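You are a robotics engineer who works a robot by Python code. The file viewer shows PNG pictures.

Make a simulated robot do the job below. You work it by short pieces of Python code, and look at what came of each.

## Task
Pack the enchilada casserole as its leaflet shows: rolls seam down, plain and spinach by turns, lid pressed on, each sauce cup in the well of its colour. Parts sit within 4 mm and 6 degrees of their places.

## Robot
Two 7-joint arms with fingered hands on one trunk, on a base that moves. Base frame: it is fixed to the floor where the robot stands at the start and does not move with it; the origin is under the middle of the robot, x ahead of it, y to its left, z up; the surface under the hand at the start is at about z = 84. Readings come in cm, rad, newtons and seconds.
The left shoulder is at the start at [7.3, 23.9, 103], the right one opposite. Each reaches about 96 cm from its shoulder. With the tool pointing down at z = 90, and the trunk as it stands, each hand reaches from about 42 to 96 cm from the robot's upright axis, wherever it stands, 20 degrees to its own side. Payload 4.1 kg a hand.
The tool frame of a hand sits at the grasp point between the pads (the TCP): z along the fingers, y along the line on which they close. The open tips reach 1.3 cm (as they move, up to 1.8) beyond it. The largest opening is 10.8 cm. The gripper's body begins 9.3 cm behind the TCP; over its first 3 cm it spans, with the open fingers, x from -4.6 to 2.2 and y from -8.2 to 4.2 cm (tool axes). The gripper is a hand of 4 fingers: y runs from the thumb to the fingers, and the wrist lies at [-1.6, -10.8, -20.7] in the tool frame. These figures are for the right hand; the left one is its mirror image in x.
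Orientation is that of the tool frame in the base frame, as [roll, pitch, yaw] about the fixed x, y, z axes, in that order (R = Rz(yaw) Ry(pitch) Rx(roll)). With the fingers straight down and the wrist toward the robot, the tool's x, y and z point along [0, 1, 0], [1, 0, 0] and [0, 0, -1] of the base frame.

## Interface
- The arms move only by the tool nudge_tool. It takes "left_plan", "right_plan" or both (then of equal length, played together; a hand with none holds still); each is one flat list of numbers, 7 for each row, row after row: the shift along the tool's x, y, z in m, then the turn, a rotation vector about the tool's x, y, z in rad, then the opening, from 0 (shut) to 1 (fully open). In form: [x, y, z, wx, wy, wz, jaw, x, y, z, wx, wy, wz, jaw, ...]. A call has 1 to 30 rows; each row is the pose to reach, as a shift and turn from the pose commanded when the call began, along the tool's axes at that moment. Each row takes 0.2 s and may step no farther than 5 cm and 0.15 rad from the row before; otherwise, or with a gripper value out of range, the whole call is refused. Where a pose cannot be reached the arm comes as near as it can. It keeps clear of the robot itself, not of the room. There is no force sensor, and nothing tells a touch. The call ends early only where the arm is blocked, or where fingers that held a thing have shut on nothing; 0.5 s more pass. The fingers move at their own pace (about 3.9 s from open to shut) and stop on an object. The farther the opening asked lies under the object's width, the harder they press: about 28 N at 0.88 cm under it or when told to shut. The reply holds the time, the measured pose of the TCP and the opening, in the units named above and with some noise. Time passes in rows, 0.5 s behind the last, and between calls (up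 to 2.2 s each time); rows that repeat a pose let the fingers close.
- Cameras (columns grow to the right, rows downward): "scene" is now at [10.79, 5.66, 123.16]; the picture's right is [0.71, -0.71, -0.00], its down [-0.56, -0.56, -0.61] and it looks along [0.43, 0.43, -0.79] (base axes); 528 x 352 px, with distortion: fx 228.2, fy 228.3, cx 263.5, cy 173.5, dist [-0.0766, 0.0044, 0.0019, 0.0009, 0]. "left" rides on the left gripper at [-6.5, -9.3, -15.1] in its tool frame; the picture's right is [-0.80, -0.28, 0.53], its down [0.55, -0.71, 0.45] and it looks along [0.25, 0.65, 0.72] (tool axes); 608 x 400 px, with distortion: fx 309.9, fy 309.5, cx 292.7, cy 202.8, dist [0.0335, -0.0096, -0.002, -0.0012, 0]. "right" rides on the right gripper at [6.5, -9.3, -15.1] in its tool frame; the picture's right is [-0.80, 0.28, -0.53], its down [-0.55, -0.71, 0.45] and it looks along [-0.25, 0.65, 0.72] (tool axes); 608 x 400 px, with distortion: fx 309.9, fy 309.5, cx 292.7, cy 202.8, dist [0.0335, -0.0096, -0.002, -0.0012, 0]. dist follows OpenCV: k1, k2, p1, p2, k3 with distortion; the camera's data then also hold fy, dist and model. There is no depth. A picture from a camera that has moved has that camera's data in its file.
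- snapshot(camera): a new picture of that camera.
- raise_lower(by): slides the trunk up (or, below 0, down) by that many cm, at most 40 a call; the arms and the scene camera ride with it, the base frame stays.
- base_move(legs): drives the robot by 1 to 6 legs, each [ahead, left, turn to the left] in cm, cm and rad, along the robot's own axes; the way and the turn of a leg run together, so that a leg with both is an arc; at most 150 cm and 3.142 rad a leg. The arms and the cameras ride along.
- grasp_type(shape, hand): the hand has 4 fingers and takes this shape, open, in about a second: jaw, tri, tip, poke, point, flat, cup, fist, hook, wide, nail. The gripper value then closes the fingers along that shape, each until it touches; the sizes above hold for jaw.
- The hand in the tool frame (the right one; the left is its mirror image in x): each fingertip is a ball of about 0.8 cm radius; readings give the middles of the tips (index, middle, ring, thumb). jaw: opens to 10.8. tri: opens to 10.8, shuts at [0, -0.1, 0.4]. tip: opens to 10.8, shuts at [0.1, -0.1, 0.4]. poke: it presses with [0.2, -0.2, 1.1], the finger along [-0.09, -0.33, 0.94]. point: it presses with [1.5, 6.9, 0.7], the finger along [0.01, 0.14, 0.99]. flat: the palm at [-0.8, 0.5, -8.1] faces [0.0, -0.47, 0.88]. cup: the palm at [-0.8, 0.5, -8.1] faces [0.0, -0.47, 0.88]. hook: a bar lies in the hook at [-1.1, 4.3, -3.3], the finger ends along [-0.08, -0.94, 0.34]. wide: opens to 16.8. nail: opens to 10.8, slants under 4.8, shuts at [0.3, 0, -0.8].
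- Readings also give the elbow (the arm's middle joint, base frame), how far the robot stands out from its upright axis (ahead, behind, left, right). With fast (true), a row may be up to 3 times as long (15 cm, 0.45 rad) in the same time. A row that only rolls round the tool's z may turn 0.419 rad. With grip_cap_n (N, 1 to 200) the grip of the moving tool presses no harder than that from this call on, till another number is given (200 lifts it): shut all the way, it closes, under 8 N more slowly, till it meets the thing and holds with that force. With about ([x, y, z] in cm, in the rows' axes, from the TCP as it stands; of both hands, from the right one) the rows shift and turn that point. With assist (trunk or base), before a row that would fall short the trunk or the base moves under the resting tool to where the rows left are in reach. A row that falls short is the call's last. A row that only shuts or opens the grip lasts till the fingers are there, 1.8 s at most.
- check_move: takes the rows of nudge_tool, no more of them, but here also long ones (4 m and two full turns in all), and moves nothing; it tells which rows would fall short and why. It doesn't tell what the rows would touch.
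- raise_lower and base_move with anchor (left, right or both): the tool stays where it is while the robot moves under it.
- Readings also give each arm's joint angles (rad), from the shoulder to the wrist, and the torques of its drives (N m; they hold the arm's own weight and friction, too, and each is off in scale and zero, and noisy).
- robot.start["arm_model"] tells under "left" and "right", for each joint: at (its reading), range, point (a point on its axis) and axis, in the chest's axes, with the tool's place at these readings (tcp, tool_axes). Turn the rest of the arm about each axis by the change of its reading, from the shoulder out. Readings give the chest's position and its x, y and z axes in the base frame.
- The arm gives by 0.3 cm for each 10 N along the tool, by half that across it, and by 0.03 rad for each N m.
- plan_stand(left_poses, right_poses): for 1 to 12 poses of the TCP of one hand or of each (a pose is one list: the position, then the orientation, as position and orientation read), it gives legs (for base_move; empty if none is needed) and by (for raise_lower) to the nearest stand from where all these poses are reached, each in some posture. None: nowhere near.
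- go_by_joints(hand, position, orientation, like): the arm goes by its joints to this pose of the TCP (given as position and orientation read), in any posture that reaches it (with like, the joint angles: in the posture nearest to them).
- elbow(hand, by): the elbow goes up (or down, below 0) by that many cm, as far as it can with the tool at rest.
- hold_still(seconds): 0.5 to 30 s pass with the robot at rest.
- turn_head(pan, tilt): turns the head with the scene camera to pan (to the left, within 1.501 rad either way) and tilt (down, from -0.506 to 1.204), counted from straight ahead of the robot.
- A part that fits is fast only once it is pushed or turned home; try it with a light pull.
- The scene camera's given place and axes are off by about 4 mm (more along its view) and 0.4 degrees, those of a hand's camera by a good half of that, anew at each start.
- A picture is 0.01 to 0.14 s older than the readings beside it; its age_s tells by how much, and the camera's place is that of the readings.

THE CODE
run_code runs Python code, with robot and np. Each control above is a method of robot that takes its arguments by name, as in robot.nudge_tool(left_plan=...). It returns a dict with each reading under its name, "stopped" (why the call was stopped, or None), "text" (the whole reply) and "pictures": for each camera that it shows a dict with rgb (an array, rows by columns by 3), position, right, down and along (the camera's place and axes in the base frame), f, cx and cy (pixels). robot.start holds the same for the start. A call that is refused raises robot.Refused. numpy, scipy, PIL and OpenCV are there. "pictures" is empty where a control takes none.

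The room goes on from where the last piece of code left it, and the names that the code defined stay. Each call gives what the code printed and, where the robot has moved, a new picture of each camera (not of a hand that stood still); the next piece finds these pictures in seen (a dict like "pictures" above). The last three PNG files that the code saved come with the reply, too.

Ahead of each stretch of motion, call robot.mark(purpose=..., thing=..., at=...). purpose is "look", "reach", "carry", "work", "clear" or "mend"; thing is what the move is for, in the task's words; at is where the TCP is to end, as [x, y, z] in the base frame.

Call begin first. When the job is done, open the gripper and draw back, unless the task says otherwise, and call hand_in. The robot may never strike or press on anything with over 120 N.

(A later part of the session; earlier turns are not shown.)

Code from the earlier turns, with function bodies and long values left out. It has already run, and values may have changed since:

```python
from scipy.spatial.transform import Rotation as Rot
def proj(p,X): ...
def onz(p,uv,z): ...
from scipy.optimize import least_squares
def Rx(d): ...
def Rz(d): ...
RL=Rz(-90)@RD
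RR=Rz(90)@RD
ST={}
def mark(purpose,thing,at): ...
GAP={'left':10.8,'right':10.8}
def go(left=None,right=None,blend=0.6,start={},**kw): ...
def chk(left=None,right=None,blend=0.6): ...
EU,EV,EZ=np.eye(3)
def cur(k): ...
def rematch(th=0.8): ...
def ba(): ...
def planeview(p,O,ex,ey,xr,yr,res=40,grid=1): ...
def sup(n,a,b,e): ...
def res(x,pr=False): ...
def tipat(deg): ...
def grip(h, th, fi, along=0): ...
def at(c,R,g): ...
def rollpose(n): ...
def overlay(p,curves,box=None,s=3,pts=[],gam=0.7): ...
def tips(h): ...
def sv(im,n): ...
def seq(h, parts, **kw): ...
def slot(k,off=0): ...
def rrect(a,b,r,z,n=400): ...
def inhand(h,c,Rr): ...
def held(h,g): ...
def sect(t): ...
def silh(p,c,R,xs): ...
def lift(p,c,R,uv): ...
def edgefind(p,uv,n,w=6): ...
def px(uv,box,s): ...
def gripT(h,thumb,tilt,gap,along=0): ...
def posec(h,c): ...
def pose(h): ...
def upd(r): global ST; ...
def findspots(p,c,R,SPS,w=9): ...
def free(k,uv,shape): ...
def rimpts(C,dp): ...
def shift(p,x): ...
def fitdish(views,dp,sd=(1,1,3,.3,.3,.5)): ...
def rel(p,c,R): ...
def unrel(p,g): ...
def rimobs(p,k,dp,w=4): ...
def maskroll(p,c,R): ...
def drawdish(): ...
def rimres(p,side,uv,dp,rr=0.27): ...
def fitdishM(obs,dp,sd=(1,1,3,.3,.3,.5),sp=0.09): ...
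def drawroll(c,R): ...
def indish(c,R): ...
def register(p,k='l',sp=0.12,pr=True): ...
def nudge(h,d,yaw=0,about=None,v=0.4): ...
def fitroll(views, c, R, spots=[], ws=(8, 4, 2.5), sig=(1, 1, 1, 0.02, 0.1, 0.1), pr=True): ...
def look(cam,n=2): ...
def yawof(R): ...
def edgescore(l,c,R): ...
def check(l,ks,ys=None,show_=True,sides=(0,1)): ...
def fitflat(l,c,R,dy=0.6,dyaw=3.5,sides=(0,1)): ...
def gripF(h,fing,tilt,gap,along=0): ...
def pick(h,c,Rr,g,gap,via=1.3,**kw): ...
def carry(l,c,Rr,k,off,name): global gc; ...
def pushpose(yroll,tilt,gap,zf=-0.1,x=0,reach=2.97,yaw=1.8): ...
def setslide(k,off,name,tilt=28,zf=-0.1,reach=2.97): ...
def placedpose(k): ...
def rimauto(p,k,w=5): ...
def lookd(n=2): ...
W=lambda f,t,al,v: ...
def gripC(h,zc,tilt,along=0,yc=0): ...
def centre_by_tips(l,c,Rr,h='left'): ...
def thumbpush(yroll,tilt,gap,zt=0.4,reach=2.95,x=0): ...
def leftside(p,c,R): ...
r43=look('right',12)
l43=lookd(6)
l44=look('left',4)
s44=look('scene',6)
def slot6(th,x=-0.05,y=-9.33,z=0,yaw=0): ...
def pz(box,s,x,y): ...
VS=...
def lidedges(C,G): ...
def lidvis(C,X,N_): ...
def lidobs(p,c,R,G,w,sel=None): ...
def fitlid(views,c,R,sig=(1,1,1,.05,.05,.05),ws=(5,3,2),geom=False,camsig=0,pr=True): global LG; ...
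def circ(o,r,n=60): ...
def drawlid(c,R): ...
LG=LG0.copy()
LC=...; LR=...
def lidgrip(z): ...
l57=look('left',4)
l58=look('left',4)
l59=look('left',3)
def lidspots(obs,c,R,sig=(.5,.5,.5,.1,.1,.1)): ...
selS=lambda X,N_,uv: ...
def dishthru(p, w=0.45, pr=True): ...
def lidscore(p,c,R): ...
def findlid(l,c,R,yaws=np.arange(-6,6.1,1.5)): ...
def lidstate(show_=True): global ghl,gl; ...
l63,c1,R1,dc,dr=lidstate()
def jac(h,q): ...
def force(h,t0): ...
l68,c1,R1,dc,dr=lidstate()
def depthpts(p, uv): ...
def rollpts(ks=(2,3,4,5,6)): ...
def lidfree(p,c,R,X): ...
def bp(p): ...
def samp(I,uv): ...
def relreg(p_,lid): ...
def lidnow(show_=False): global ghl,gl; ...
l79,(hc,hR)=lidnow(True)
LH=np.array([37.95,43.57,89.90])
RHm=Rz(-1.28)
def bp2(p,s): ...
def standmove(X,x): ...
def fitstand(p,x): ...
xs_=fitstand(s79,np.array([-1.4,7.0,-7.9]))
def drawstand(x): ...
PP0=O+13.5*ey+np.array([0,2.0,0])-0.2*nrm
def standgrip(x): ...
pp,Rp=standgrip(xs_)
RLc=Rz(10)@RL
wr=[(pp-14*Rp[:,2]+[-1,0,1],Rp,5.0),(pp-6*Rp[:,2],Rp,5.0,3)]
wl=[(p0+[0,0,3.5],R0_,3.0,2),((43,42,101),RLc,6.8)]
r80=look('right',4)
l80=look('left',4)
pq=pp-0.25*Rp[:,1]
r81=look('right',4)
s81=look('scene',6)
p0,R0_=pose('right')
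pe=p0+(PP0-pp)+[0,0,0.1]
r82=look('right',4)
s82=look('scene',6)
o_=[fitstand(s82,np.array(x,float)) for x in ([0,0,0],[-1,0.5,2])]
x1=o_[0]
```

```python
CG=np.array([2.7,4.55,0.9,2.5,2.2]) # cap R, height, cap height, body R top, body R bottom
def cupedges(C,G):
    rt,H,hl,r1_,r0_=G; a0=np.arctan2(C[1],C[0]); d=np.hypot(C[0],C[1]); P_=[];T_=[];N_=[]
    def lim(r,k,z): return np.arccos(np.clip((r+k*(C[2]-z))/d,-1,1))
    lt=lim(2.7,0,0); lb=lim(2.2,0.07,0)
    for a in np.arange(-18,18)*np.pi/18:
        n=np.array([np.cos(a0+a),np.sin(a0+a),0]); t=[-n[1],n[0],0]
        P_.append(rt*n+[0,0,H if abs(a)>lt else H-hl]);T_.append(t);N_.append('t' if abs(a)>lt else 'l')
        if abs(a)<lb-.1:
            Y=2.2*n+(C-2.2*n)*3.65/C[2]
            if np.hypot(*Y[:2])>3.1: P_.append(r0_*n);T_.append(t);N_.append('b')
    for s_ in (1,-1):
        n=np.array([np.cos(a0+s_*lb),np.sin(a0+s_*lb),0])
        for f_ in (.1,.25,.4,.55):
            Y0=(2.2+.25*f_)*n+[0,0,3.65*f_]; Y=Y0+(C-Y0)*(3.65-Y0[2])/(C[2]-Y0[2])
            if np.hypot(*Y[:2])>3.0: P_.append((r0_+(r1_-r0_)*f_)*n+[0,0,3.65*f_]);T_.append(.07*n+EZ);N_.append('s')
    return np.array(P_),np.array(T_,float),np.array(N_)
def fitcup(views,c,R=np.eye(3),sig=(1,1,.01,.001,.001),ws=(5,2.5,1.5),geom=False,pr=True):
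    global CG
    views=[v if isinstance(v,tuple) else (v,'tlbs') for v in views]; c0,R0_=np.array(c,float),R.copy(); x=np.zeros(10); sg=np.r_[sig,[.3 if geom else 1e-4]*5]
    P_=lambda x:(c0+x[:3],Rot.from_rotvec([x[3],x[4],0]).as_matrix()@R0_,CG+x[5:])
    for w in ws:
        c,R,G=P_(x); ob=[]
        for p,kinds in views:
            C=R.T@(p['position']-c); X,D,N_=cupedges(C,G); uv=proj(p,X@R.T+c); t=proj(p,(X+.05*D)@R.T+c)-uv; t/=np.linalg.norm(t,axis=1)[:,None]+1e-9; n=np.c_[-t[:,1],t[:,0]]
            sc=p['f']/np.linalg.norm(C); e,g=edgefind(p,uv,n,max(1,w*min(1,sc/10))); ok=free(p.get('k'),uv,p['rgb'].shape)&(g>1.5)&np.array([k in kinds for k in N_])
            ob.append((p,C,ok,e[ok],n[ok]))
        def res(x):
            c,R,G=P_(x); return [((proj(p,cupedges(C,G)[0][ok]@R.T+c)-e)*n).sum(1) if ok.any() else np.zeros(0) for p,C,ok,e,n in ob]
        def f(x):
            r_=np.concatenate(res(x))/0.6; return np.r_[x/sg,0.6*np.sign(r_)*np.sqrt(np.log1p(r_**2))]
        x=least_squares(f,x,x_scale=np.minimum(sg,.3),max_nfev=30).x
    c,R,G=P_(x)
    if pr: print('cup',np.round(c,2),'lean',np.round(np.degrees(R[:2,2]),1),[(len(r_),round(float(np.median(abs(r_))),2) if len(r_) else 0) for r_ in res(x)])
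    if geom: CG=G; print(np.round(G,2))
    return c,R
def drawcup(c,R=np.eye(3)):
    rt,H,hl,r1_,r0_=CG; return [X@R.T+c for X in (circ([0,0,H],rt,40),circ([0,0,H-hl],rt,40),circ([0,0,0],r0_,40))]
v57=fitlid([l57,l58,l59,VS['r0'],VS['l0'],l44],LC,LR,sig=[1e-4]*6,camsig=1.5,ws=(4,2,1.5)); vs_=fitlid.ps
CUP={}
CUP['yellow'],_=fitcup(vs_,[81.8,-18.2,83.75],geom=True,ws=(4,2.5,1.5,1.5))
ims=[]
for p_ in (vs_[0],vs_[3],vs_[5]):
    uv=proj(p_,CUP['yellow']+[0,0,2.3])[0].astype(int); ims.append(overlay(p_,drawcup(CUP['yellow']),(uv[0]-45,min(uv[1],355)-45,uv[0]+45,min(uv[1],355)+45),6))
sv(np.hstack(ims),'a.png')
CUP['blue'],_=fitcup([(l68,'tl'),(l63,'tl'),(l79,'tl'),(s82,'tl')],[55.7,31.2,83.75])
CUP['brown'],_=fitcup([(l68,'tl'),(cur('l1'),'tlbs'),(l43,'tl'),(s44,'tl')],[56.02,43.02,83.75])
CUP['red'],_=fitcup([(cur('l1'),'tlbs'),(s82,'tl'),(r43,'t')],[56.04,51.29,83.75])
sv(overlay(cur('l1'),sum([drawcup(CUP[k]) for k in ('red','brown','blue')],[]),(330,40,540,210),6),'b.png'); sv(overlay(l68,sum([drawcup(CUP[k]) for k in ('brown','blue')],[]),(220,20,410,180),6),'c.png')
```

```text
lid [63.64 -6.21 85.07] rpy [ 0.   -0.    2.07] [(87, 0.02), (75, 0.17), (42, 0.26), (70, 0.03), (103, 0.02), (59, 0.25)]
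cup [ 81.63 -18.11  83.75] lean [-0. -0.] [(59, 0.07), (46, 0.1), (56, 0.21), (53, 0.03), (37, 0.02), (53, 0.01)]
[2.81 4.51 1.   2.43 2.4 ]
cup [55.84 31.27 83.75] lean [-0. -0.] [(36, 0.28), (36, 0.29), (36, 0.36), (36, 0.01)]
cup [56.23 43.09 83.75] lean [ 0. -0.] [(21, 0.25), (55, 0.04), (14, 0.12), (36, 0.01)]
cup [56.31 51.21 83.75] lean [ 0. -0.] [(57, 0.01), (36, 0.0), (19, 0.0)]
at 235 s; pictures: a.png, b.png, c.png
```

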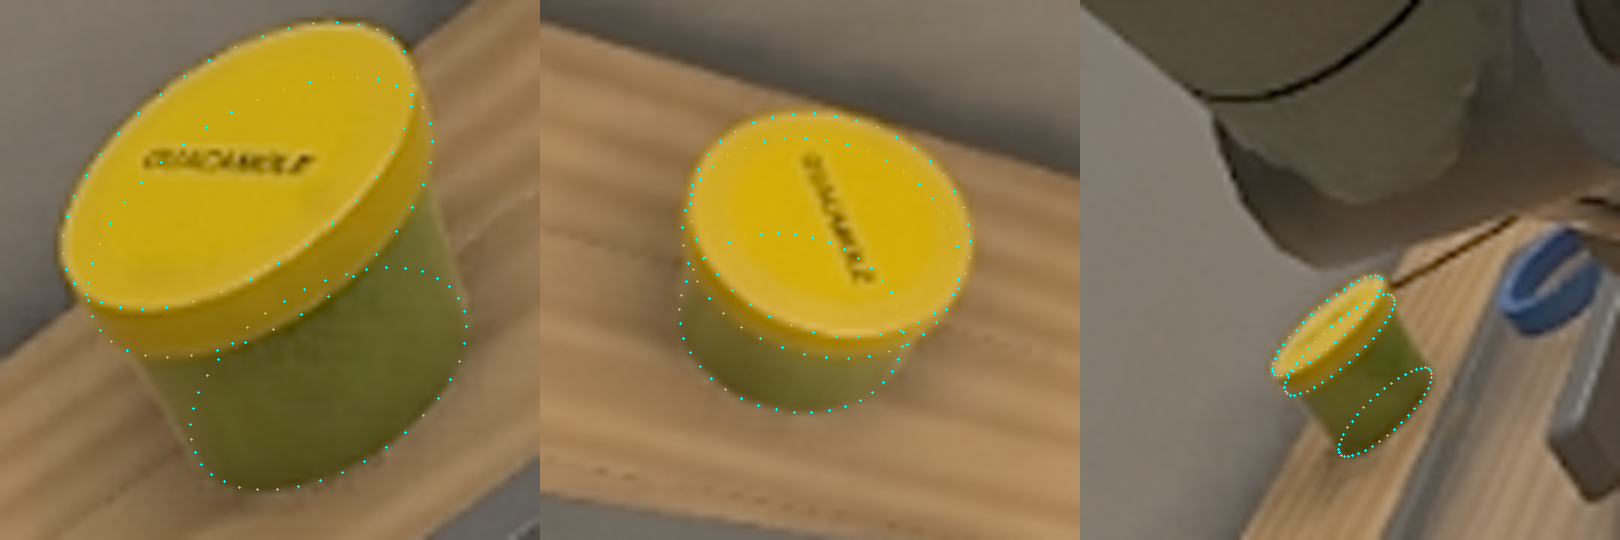

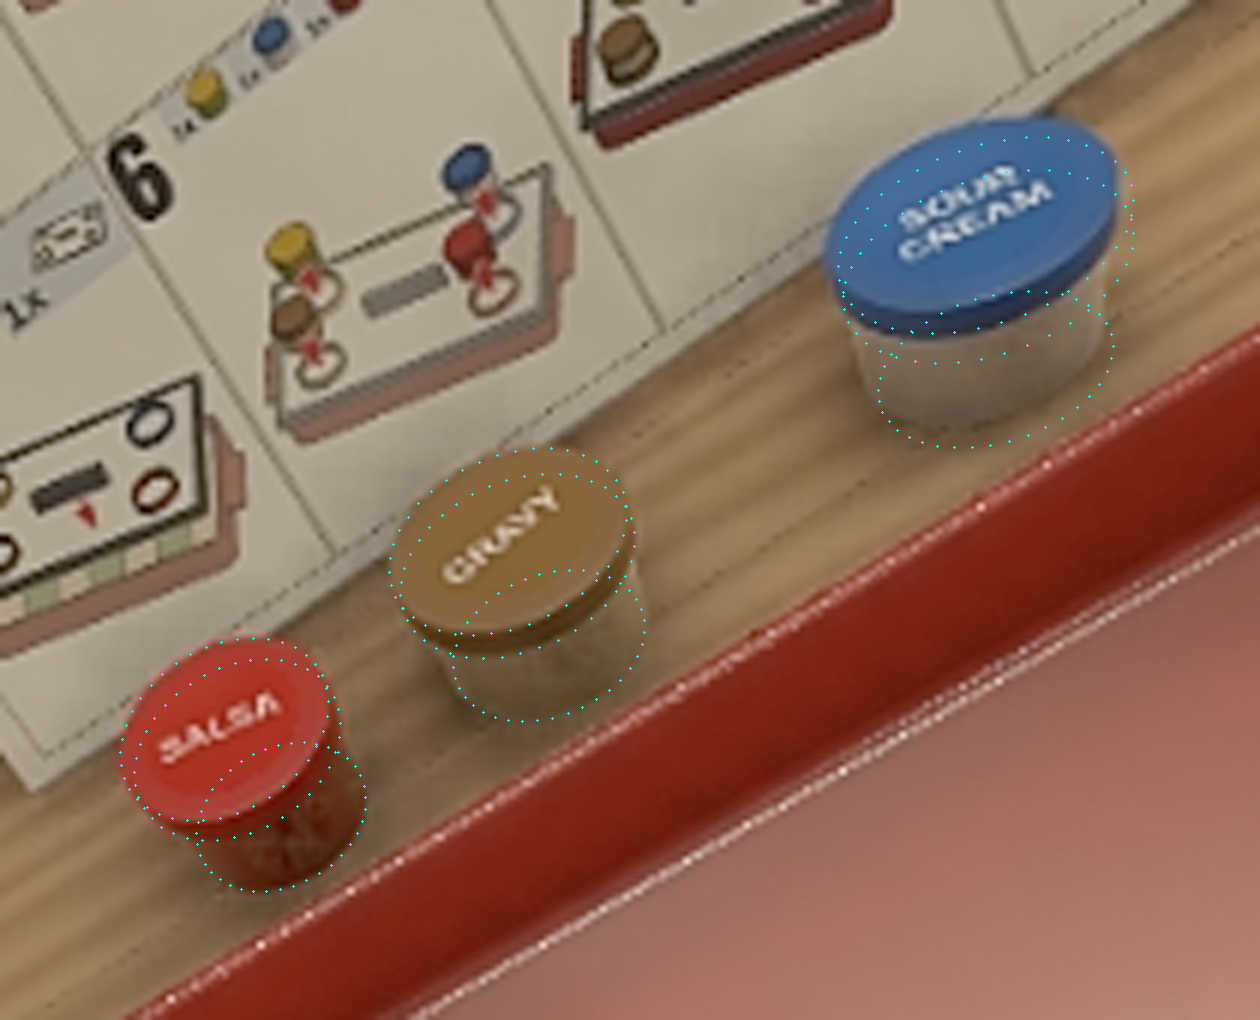

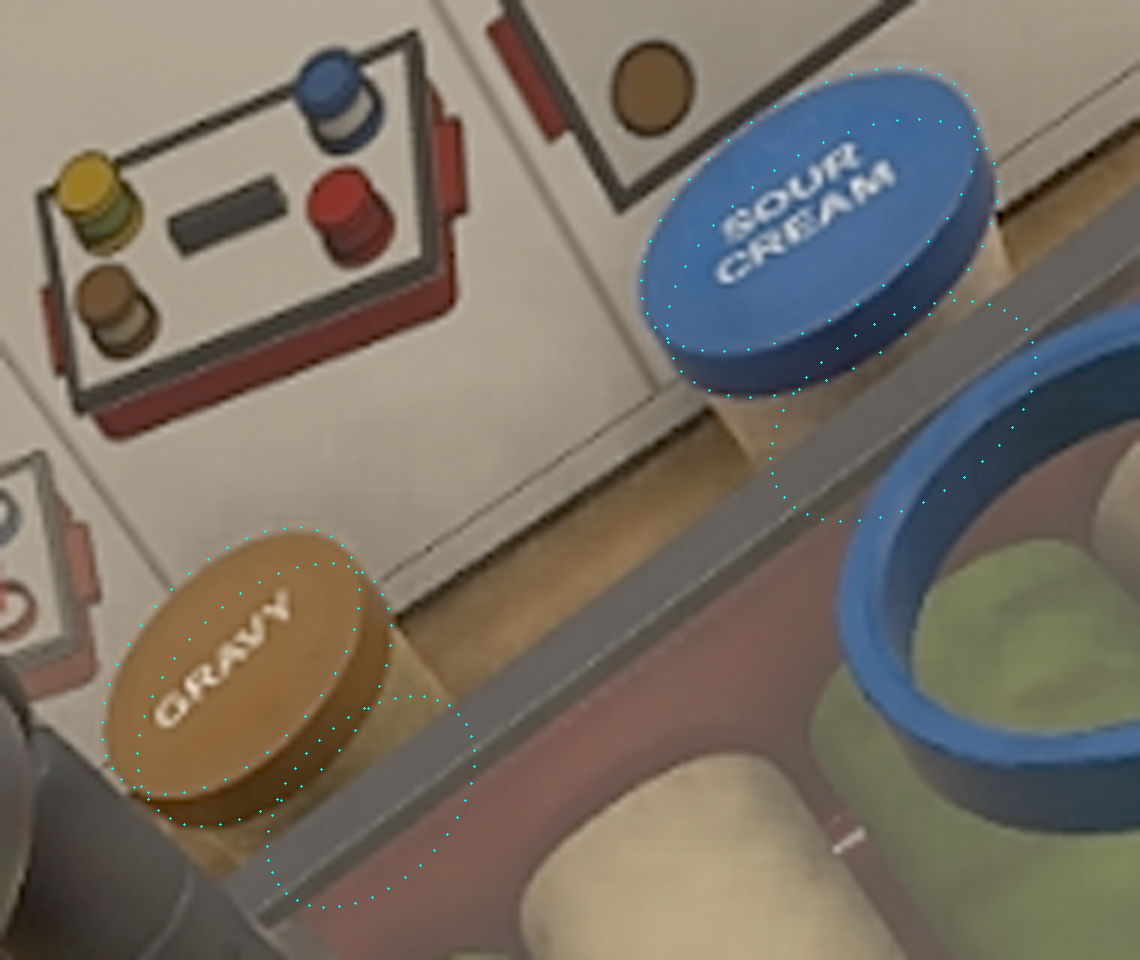

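```python
p0,R0_=pose('right')
mark('clear','leaflet stand',p0-[0,6,0])
seq('right',[2.6])
mark('reach','blue sauce cup',CUP['blue']+[0,0,4.35])
upd(robot.grasp_type(shape='tri',hand='left')); print(ST['left_fingertips'],ST['left_finger_gap']); GAP['left']=ST['left_finger_gap']
WELL={'yellow':(1,1),'blue':(1,-1),'brown':(-1,1),'red':(-1,-1)}
def well(k,c=None,R=None):
    return (LH if c is None else c)+(RHm if R is None else R)@np.array([WELL[k][0]*LG[3],WELL[k][1]*LG[4],0])
p0,R0_=pose('right')
Rc_=Rz(0)@RL
wl=[(CUP['blue']+[0,0,11],Rc_,7.2),(CUP['blue']+[0,0,8.2],Rc_,7.0,2)]
wr=[(p0-[0,6,0],R0_,3.0,2.5),((49,0,104),Rx(25)@RR,6.8)]
chk(left=wl,right=wr)
```

```text
rows 1 []
right [68.5  16.94 96.37] x [ 0.5   -0.003  0.866] z [-0.     1.     0.003] gap 2.72 elbow [ 28. -21. 105.] q [ 0.9   0.26 -0.74  1.1   1.4  -0.44  1.36]
[[-0.85, 5.97, 0.4], [1.0, 6.05, 0.54], [2.68, -0.72, -5.73], [0.69, -6.03, 0.19]] 10.46
22 every row is in reach
left fingertips at the last pose, as now bent (base frame): [[40.8, 44.6, 91.5], [42.6, 45.2, 91.4], [41.4, 52.2, 97.8], [37.5, 56.3, 91.8]]
right fingertips at the last pose, as now bent (base frame): [[43.7, 20.6, 104.5], [45.2, 21.3, 104.5], [47.0, 21.9, 104.9], [46.0, 17.3, 102.8]]
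at 237 s; pictures: scene, right, left
```

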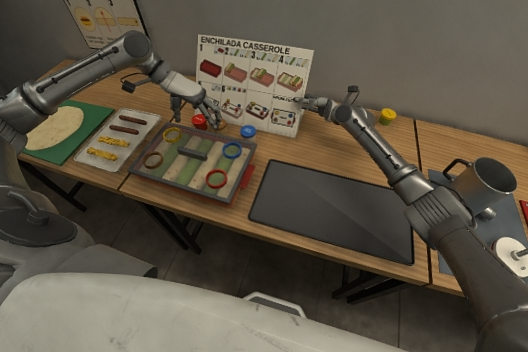

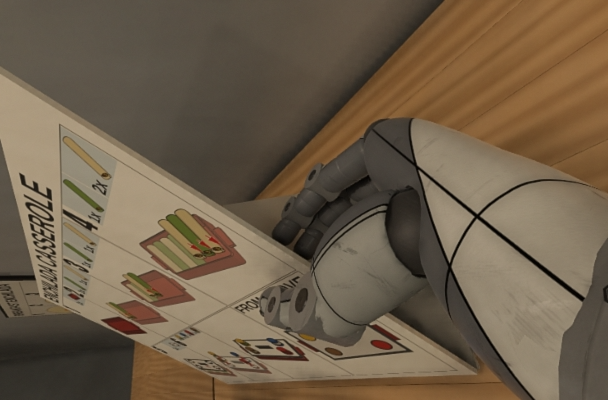

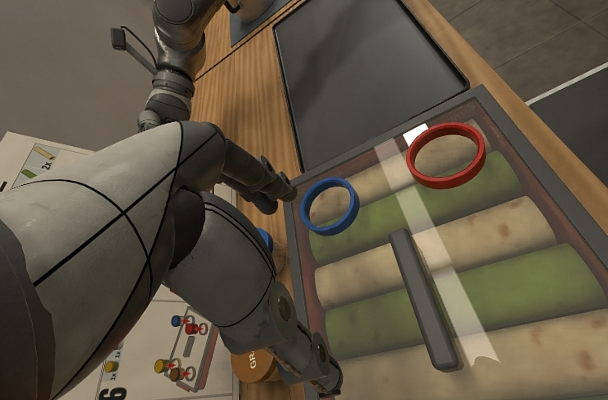

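```python
print(wl); print(wr); print(CUP); print(CG); print(WELL)
print(pose('left'), pose('right')); print(GAP)
import inspect
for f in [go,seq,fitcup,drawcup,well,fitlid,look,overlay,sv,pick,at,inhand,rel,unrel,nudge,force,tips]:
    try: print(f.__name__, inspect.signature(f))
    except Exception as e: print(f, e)
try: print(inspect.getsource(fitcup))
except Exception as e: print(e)
p=look('scene',4); sv(overlay(p,sum([drawcup(CUP[k],np.eye(3)) for k in CUP],[]),(0,0,528,352),2),'a.png')
```

```text
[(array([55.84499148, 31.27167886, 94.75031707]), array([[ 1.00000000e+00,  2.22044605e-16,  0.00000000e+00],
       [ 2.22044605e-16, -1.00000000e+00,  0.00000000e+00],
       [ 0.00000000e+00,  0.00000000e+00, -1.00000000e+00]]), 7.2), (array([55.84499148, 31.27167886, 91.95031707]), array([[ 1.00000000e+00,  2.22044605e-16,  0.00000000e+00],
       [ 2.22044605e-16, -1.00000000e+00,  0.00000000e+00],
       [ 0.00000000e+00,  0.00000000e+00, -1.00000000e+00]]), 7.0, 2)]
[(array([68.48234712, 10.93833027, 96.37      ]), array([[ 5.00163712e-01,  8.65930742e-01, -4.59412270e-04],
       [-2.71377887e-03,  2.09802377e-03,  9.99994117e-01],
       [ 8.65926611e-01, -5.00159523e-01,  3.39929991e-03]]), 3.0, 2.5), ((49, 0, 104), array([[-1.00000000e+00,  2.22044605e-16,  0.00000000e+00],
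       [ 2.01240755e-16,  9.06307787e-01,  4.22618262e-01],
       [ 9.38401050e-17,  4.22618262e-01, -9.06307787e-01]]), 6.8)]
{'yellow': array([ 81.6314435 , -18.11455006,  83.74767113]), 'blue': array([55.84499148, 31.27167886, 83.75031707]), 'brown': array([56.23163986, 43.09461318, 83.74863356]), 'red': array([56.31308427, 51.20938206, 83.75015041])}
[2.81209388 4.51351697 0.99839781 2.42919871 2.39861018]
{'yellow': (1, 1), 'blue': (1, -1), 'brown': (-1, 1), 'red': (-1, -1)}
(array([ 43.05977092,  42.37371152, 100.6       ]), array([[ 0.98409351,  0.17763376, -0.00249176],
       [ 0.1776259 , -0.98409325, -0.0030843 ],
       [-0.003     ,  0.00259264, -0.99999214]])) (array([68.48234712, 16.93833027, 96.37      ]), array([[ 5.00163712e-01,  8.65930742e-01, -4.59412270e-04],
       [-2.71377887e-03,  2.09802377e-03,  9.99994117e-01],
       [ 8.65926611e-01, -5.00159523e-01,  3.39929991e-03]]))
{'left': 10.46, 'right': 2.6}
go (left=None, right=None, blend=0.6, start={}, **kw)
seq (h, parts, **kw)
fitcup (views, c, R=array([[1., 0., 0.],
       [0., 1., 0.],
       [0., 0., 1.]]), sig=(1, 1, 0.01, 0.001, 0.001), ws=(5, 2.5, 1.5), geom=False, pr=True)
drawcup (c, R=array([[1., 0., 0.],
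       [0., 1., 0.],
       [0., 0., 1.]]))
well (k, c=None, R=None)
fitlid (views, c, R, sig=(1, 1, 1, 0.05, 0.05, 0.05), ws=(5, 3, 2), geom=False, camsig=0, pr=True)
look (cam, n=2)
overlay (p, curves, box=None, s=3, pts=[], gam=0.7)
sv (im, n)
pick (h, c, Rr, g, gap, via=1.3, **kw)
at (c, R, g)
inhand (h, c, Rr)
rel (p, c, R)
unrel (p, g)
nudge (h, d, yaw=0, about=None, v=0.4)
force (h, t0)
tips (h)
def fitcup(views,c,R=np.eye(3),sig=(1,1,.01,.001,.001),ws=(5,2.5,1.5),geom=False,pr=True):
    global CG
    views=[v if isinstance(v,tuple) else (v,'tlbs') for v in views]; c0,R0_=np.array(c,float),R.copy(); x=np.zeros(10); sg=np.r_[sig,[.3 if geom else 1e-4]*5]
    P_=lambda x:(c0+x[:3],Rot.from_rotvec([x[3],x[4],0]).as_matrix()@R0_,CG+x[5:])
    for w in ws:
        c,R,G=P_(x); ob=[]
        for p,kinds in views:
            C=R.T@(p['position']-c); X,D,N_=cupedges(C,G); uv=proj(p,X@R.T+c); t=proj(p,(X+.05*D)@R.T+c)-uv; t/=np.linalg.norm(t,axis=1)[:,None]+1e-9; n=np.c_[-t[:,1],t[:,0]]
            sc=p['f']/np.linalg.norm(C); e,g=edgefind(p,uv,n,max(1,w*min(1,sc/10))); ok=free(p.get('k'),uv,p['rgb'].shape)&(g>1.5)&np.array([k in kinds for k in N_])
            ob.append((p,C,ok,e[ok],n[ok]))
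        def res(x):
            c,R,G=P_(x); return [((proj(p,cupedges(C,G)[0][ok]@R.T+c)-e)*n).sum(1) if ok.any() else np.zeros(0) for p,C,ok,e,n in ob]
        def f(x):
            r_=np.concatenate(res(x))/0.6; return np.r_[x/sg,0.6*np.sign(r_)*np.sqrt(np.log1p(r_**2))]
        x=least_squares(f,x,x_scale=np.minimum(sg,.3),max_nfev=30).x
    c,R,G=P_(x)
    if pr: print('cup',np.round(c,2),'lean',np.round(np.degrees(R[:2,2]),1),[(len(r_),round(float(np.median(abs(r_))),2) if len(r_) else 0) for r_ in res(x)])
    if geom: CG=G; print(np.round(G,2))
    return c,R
at 237 s; pictures: a.png
```

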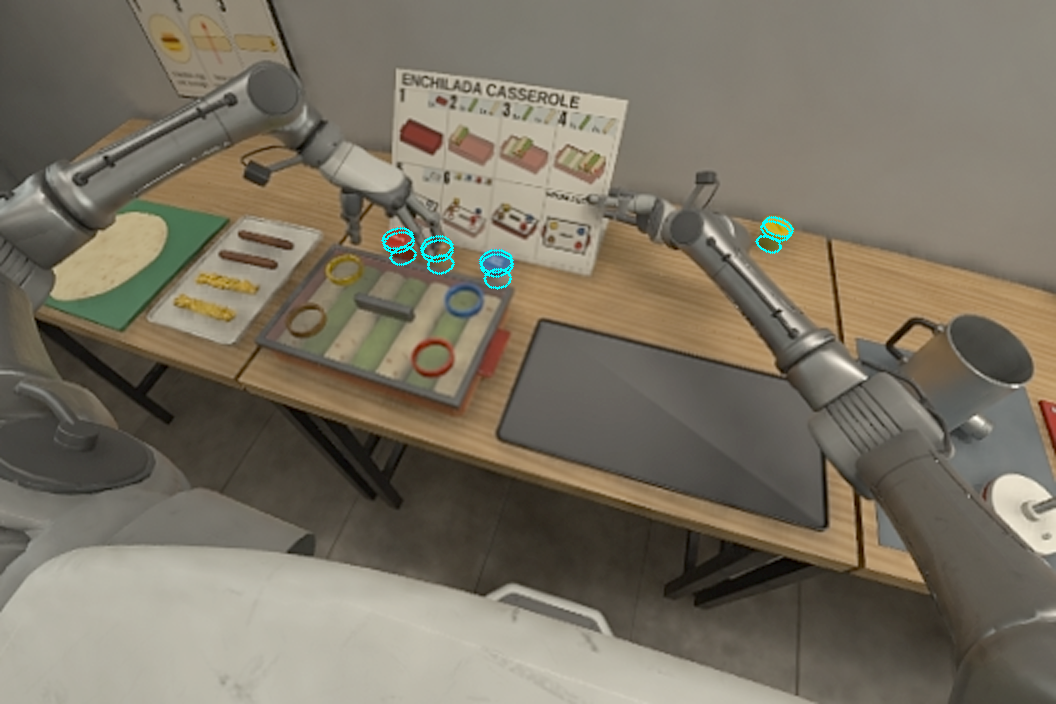

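```python
mark('reach','blue sauce cup',CUP['blue']+[0,0,4.4])
r=go(left=wl,right=wr)
print(pose('left'),pose('right'),GAP); print(tips('left'))
pl=look('left',3); ps=look('scene',3); pr_=look('right',3)
cs=sum([drawcup(CUP[k]) for k in ['blue','brown','red']],[])
sv(overlay(pl,cs,(0,0,608,400),2),'a.png'); sv(overlay(pr_,cs,(0,0,608,400),2),'b.png')
```

```text
rows 22 ["left joints allow a turn about the tool's z of: [2.094, -2.618]", "right joints allow a turn about the tool's z of: [3.142, -2.618]"]
left [55.95 31.09 91.85] x [1.    0.005 0.002] z [ 0.002  0.001 -1.   ] gap 7.01 elbow [ 24.  53. 114.] q [ 0.9   0.85 -0.74  1.41  1.72 -1.33 -1.03]
right [ 4.8970e+01 -1.0000e-02  1.0412e+02] x [-1.     0.002  0.003] z [-0.002  0.419 -0.908] gap 6.76 elbow [ 24. -38. 108.] q [ 0.77  0.71 -0.47  1.84  1.75 -1.18 -0.66]
(array([55.94597335, 31.0918151 , 91.85      ]), array([[ 9.99987538e-01,  4.57544058e-03,  1.99726644e-03],
       [ 4.57424694e-03, -9.99989357e-01,  6.01795859e-04],
       [ 1.99999867e-03, -5.92652370e-04, -9.99997824e-01]])) (array([ 4.89671380e+01, -1.41064743e-02,  1.04120000e+02]), array([[-0.99999382,  0.00292189, -0.00195516],
       [ 0.00183307,  0.90787806,  0.41923032],
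       [ 0.003     ,  0.41922415, -0.90787781]])) {'left': 7.0, 'right': 6.8}
[[55.06656608 26.80804472 91.34566454]
 [56.93615168 26.83650808 91.49941606]
 [58.66070971 31.84072627 97.78588566]
 [56.45685994 35.41439206 91.52362098]]
at 243 s; pictures: scene, right, left, a.png, b.png
```

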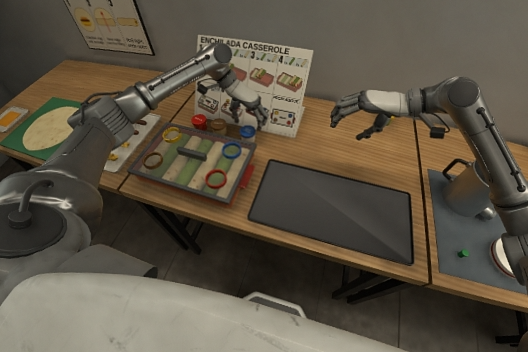

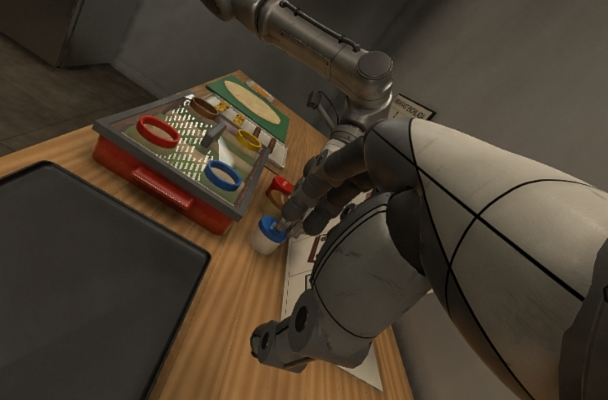

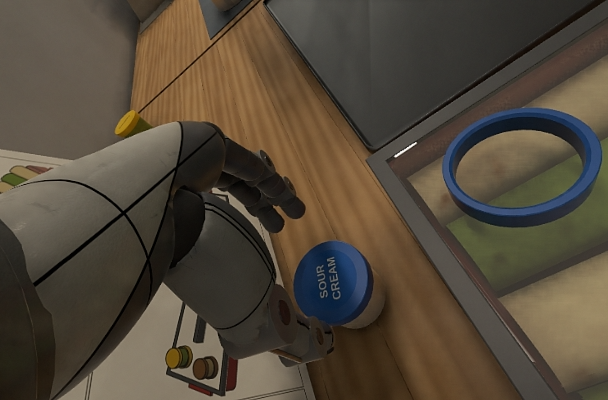

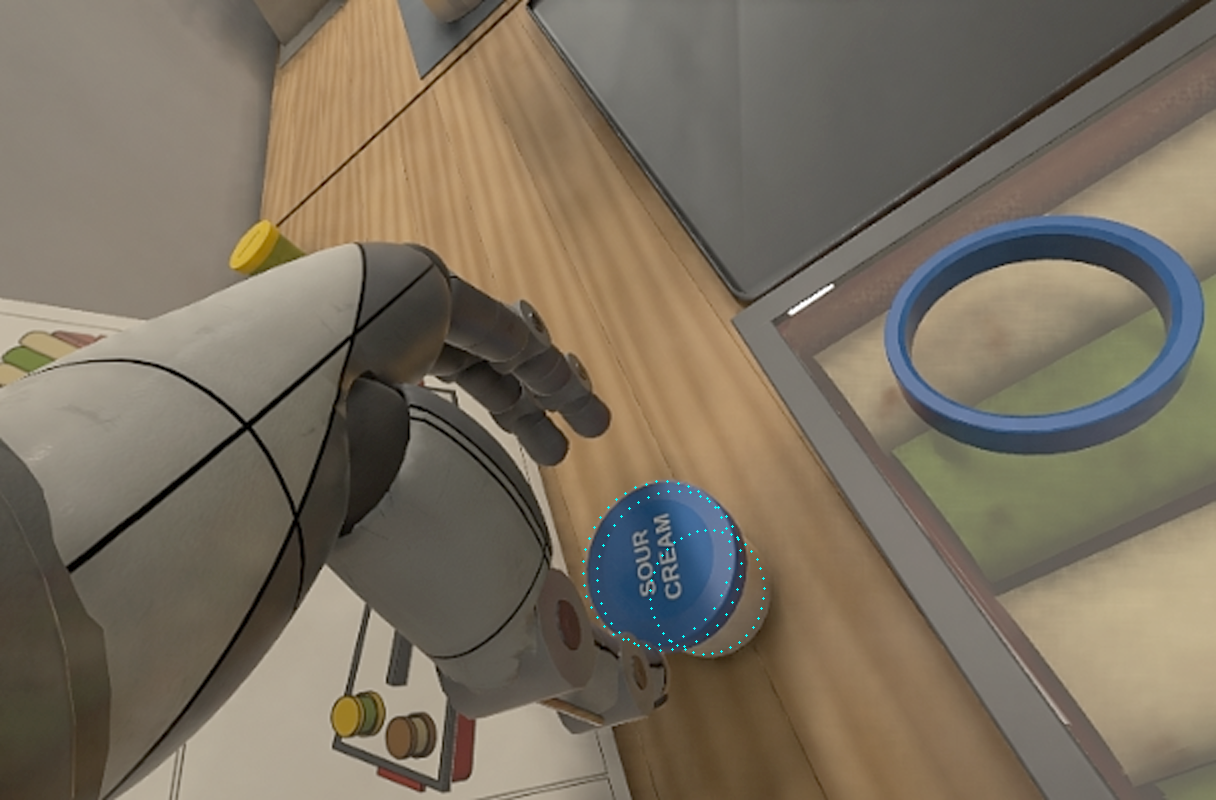

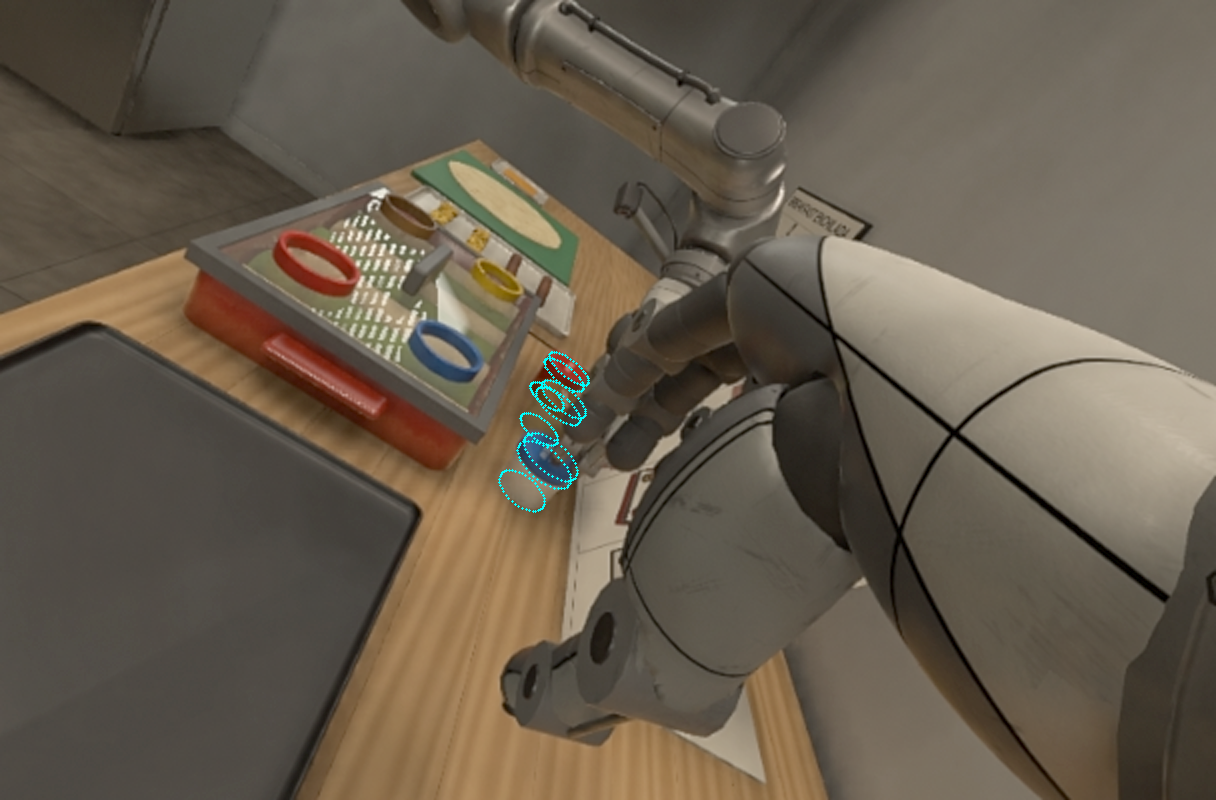

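```python
c1,_=fitcup([pl],CUP['blue']); c2,_=fitcup([ps],CUP['blue']); c3,_=fitcup([pr_],CUP['blue'])
c4,_=fitcup([pl],c1,sig=(1,1,1,.001,.001))
cL,RLd=fitlid([pl],LH,RHm,sig=(1,1,.3,.002,.002,.01)); print(well('blue'),well('blue',cL,RLd))
cL2,RLd2=fitlid([pr_],LH,RHm,sig=(1,1,.3,.002,.002,.01)); print(well('blue',cL2,RLd2))
sv(overlay(pl,drawcup(c1),(260,210,420,350),6),'a.png'); sv(overlay(pl,drawlid(cL,RLd),(420,80,608,250),6),'b.png')
print(LG)
```

```text
cup [55.69 31.39 83.75] lean [ 0. -0.] [(39, 0.27)]
cup [55.83 31.35 83.75] lean [-0.  0.] [(57, 0.02)]
cup [55.8  31.56 83.75] lean [-0.  0.] [(45, 0.02)]
cup [55.66 31.46 83.9 ] lean [ 0. -0.] [(39, 0.25)]
lid [37.92 43.59 89.9 ] rpy [-0.01 -0.02 -1.14] [(43, 0.22)]
[43.50633886 32.22632511 89.9       ] [43.50654086 32.2637709  89.90274623]
lid [37.97 43.7  90.01] rpy [-0.03  0.02 -1.45] [(184, 0.24)]
[43.49304309 32.34322671 90.01031097]
[11.64148931 17.66059042  1.39694329  5.80835142 11.2167248   3.09529529
  1.35678514  0.71243505  4.92715206  2.6010102   2.65      ]
at 243 s; pictures: a.png, b.png
```

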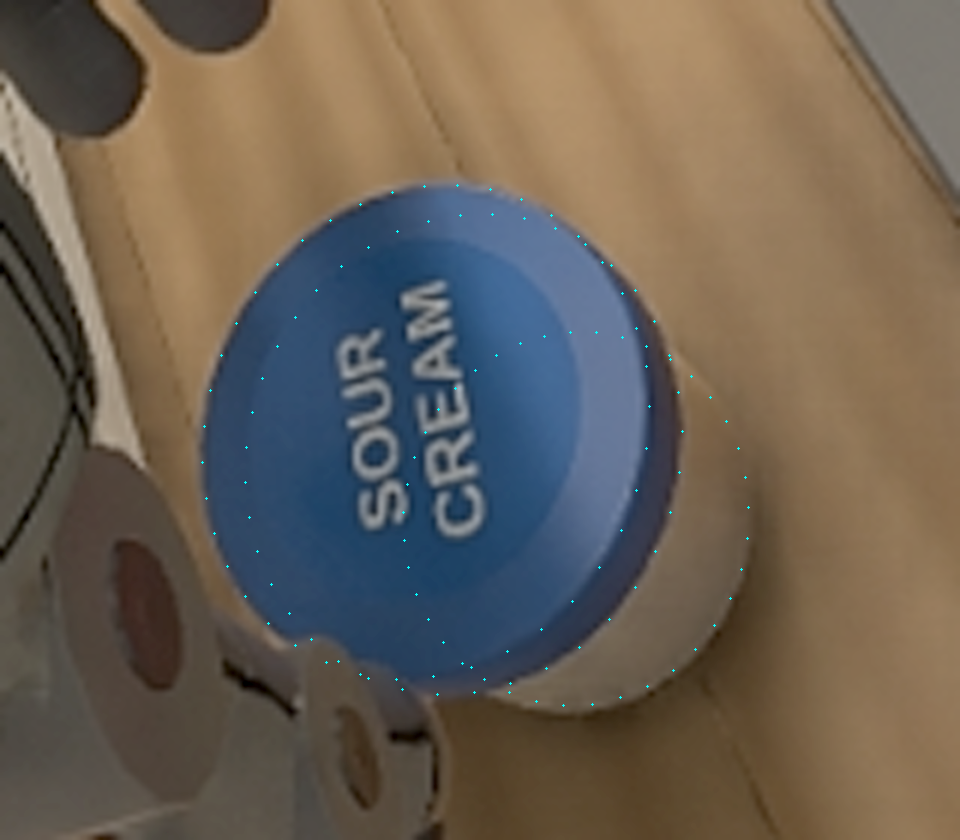

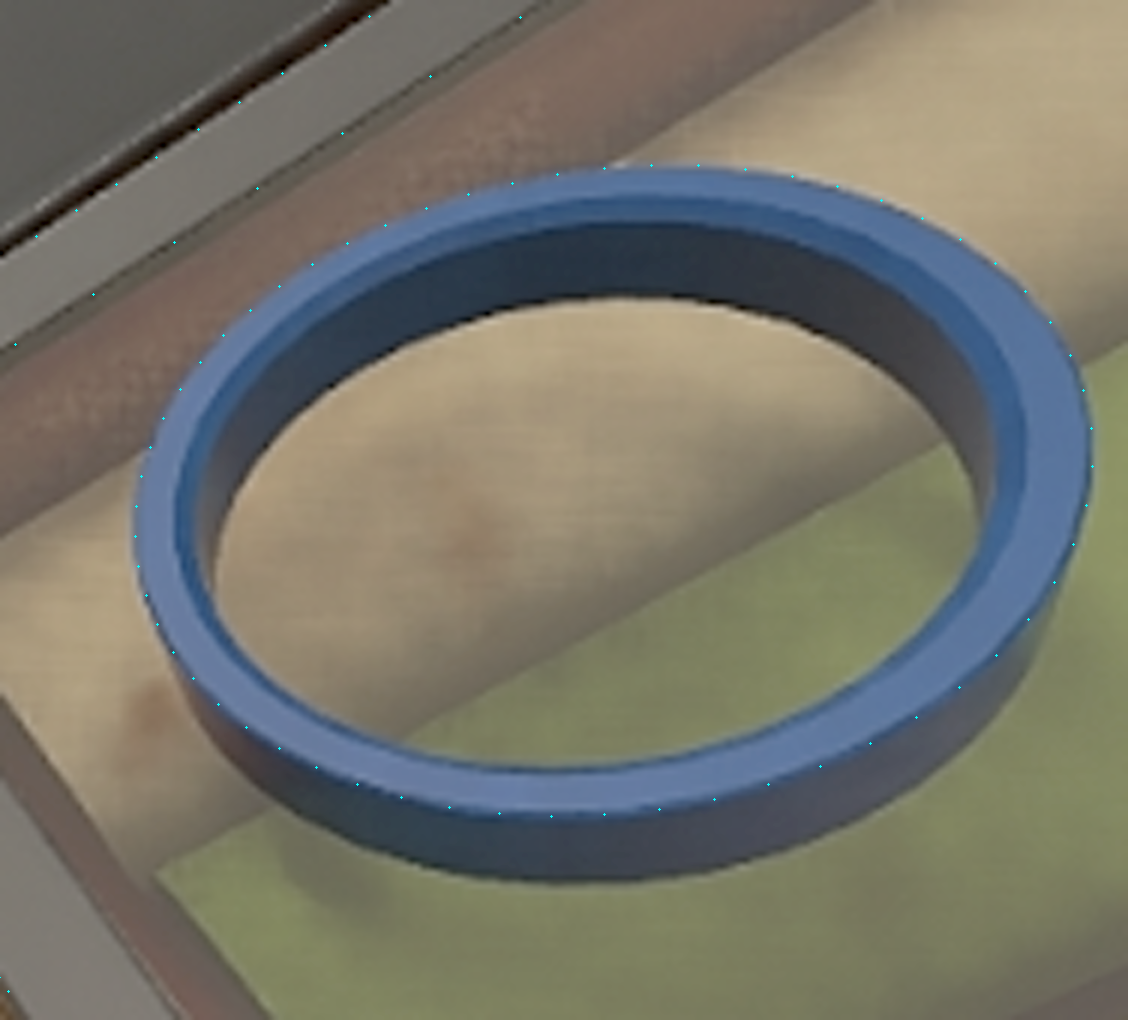

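```python
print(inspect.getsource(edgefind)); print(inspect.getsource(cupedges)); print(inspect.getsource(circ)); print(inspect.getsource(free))
def ringfit(p,c,rad,z,angs,w=2.0,pr=True):
    a=np.radians(angs); X=c+np.c_[rad*np.cos(a),rad*np.sin(a),np.full(len(a),z)]; D=np.c_[-np.sin(a),np.cos(a),0*a]
    uv=proj(p,X); t=proj(p,X+.05*D)-uv; t/=np.linalg.norm(t,axis=1)[:,None]; n=np.c_[-t[:,1],t[:,0]]
    e,g=edgefind(p,uv,n,w); P=np.array([onz(p,*q,c[2]+z) if onz.__code__.co_argcount==4 else onz(p,q,c[2]+z) for q in e])
    return np.linalg.norm(P[:,:2]-c[:2],axis=1),g
wb=well('blue',cL,RLd)
print(pl['position'],wb)
for rad,z,an,w in [(3.1,1.357,np.arange(0,360,20),2),(2.72,1.357,np.arange(0,360,20),1.5),(2.58,1.2,np.arange(0,360,20),1.5),(2.58,0,np.arange(200,400,20),2.5),(3.1,0,np.arange(10,130,20),2.5)]:
    r_,g=ringfit(pl,wb,rad,z,an,w); print(rad,z,np.round(r_,2),np.round(np.median(r_),3))
```

```text
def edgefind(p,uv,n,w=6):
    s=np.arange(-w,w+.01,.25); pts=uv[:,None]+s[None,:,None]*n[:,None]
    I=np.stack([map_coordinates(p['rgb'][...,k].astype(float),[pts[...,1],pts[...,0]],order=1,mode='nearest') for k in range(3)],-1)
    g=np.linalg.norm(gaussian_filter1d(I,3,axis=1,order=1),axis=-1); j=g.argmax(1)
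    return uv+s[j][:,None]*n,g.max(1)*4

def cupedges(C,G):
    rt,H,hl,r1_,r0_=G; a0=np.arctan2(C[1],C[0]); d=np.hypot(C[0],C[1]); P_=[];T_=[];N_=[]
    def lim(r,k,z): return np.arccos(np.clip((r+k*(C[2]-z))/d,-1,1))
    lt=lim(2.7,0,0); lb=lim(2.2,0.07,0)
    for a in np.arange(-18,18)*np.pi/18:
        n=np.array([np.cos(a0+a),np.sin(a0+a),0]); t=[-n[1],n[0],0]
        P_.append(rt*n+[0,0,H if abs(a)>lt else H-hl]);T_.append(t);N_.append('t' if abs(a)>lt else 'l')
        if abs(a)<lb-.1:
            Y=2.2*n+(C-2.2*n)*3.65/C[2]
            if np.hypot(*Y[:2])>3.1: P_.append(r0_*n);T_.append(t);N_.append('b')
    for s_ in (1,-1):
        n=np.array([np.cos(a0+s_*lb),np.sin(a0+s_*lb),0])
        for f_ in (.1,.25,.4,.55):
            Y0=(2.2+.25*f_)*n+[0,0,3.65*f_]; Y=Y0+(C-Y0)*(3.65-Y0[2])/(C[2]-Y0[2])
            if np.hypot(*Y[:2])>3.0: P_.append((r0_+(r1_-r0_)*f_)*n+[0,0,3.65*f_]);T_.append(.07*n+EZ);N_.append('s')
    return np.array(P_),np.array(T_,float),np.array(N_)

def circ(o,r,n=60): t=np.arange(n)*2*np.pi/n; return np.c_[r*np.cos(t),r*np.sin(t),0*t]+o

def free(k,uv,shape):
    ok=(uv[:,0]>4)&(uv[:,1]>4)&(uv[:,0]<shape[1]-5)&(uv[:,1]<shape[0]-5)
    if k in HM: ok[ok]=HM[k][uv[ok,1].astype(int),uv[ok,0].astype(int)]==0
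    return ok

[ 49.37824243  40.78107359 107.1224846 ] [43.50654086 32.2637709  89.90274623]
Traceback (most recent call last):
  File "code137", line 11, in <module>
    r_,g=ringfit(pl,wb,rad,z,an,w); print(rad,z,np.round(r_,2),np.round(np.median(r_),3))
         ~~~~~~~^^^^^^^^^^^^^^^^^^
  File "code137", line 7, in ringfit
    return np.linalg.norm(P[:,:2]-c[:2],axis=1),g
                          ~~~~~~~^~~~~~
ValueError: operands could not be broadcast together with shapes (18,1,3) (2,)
at 243 s; pictures: none, as the robot has not moved
```

```python
def ringfit(p,c,rad,z,angs,w=2.0):
    a=np.radians(angs); X=c+np.c_[rad*np.cos(a),rad*np.sin(a),np.full(len(a),z)]; D=np.c_[-np.sin(a),np.cos(a),0*a]
    uv=proj(p,X); t=proj(p,X+.05*D)-uv; t/=np.linalg.norm(t,axis=1)[:,None]; n=np.c_[-t[:,1],t[:,0]]
    e,g=edgefind(p,uv,n,w); P=onz(p,e,c[2]+z)
    return np.linalg.norm(P[:,:2]-c[:2],axis=1),g
for rad,z,an,w in [(3.1,1.357,np.arange(0,360,20),2),(2.72,1.357,np.arange(0,360,20),1.5),(2.58,1.2,np.arange(0,360,20),1.5),(2.58,0,np.arange(155,320,20),2.5),(3.1,0,np.arange(-5,120,20),2.5)]:
    r_,g=ringfit(pl,wb,rad,z,an,w); print(rad,z,np.round(r_,2),np.round(np.median(r_),3))
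r_,g=ringfit(pl,c1,2.42,0,np.arange(60,190,10),2.5); print(np.round(r_,2),np.round(g,1))
sv(overlay(pl,[circ(wb+[0,0,1.357],2.72),circ(wb+[0,0,1.2],2.58),circ(wb,2.58),circ(wb,3.1)],(420,80,608,250),6),'b.png')
sv(overlay(pr_,drawcup(c3),(230,190,310,270),12),'a.png')
```

```text
3.1 1.357 [3.09 3.07 3.09 3.08 3.07 3.07 3.12 3.1  3.1  3.09 3.09 3.07 3.08 3.1
 3.08 3.1  3.11 3.12] 3.088
2.72 1.357 [2.76 2.76 2.76 2.76 2.74 2.74 2.75 2.74 2.75 2.75 2.76 2.77 2.75 2.77
 2.77 2.76 2.76 2.76] 2.757
2.58 1.2 [2.6  2.61 2.61 2.59 2.6  2.6  2.6  2.6  2.6  2.6  2.61 2.63 2.61 2.63
 2.61 2.61 2.6  2.54] 2.605
2.58 0 [2.63 2.66 2.67 2.69 2.7  2.69 2.7  2.67 2.65] 2.674
3.1 0 [3.1  3.1  3.09 3.09 3.1  3.09 3.1 ] 3.1
[2.49 2.47 2.45 2.44 2.44 2.44 2.44 2.44 2.42 2.4  2.4  2.46 2.32] [25.  28.9 22.1 29.  20.7 21.3 21.5 18.7 15.7  9.7  2.1  2.9  2. ]
at 243 s; pictures: b.png, a.png
```

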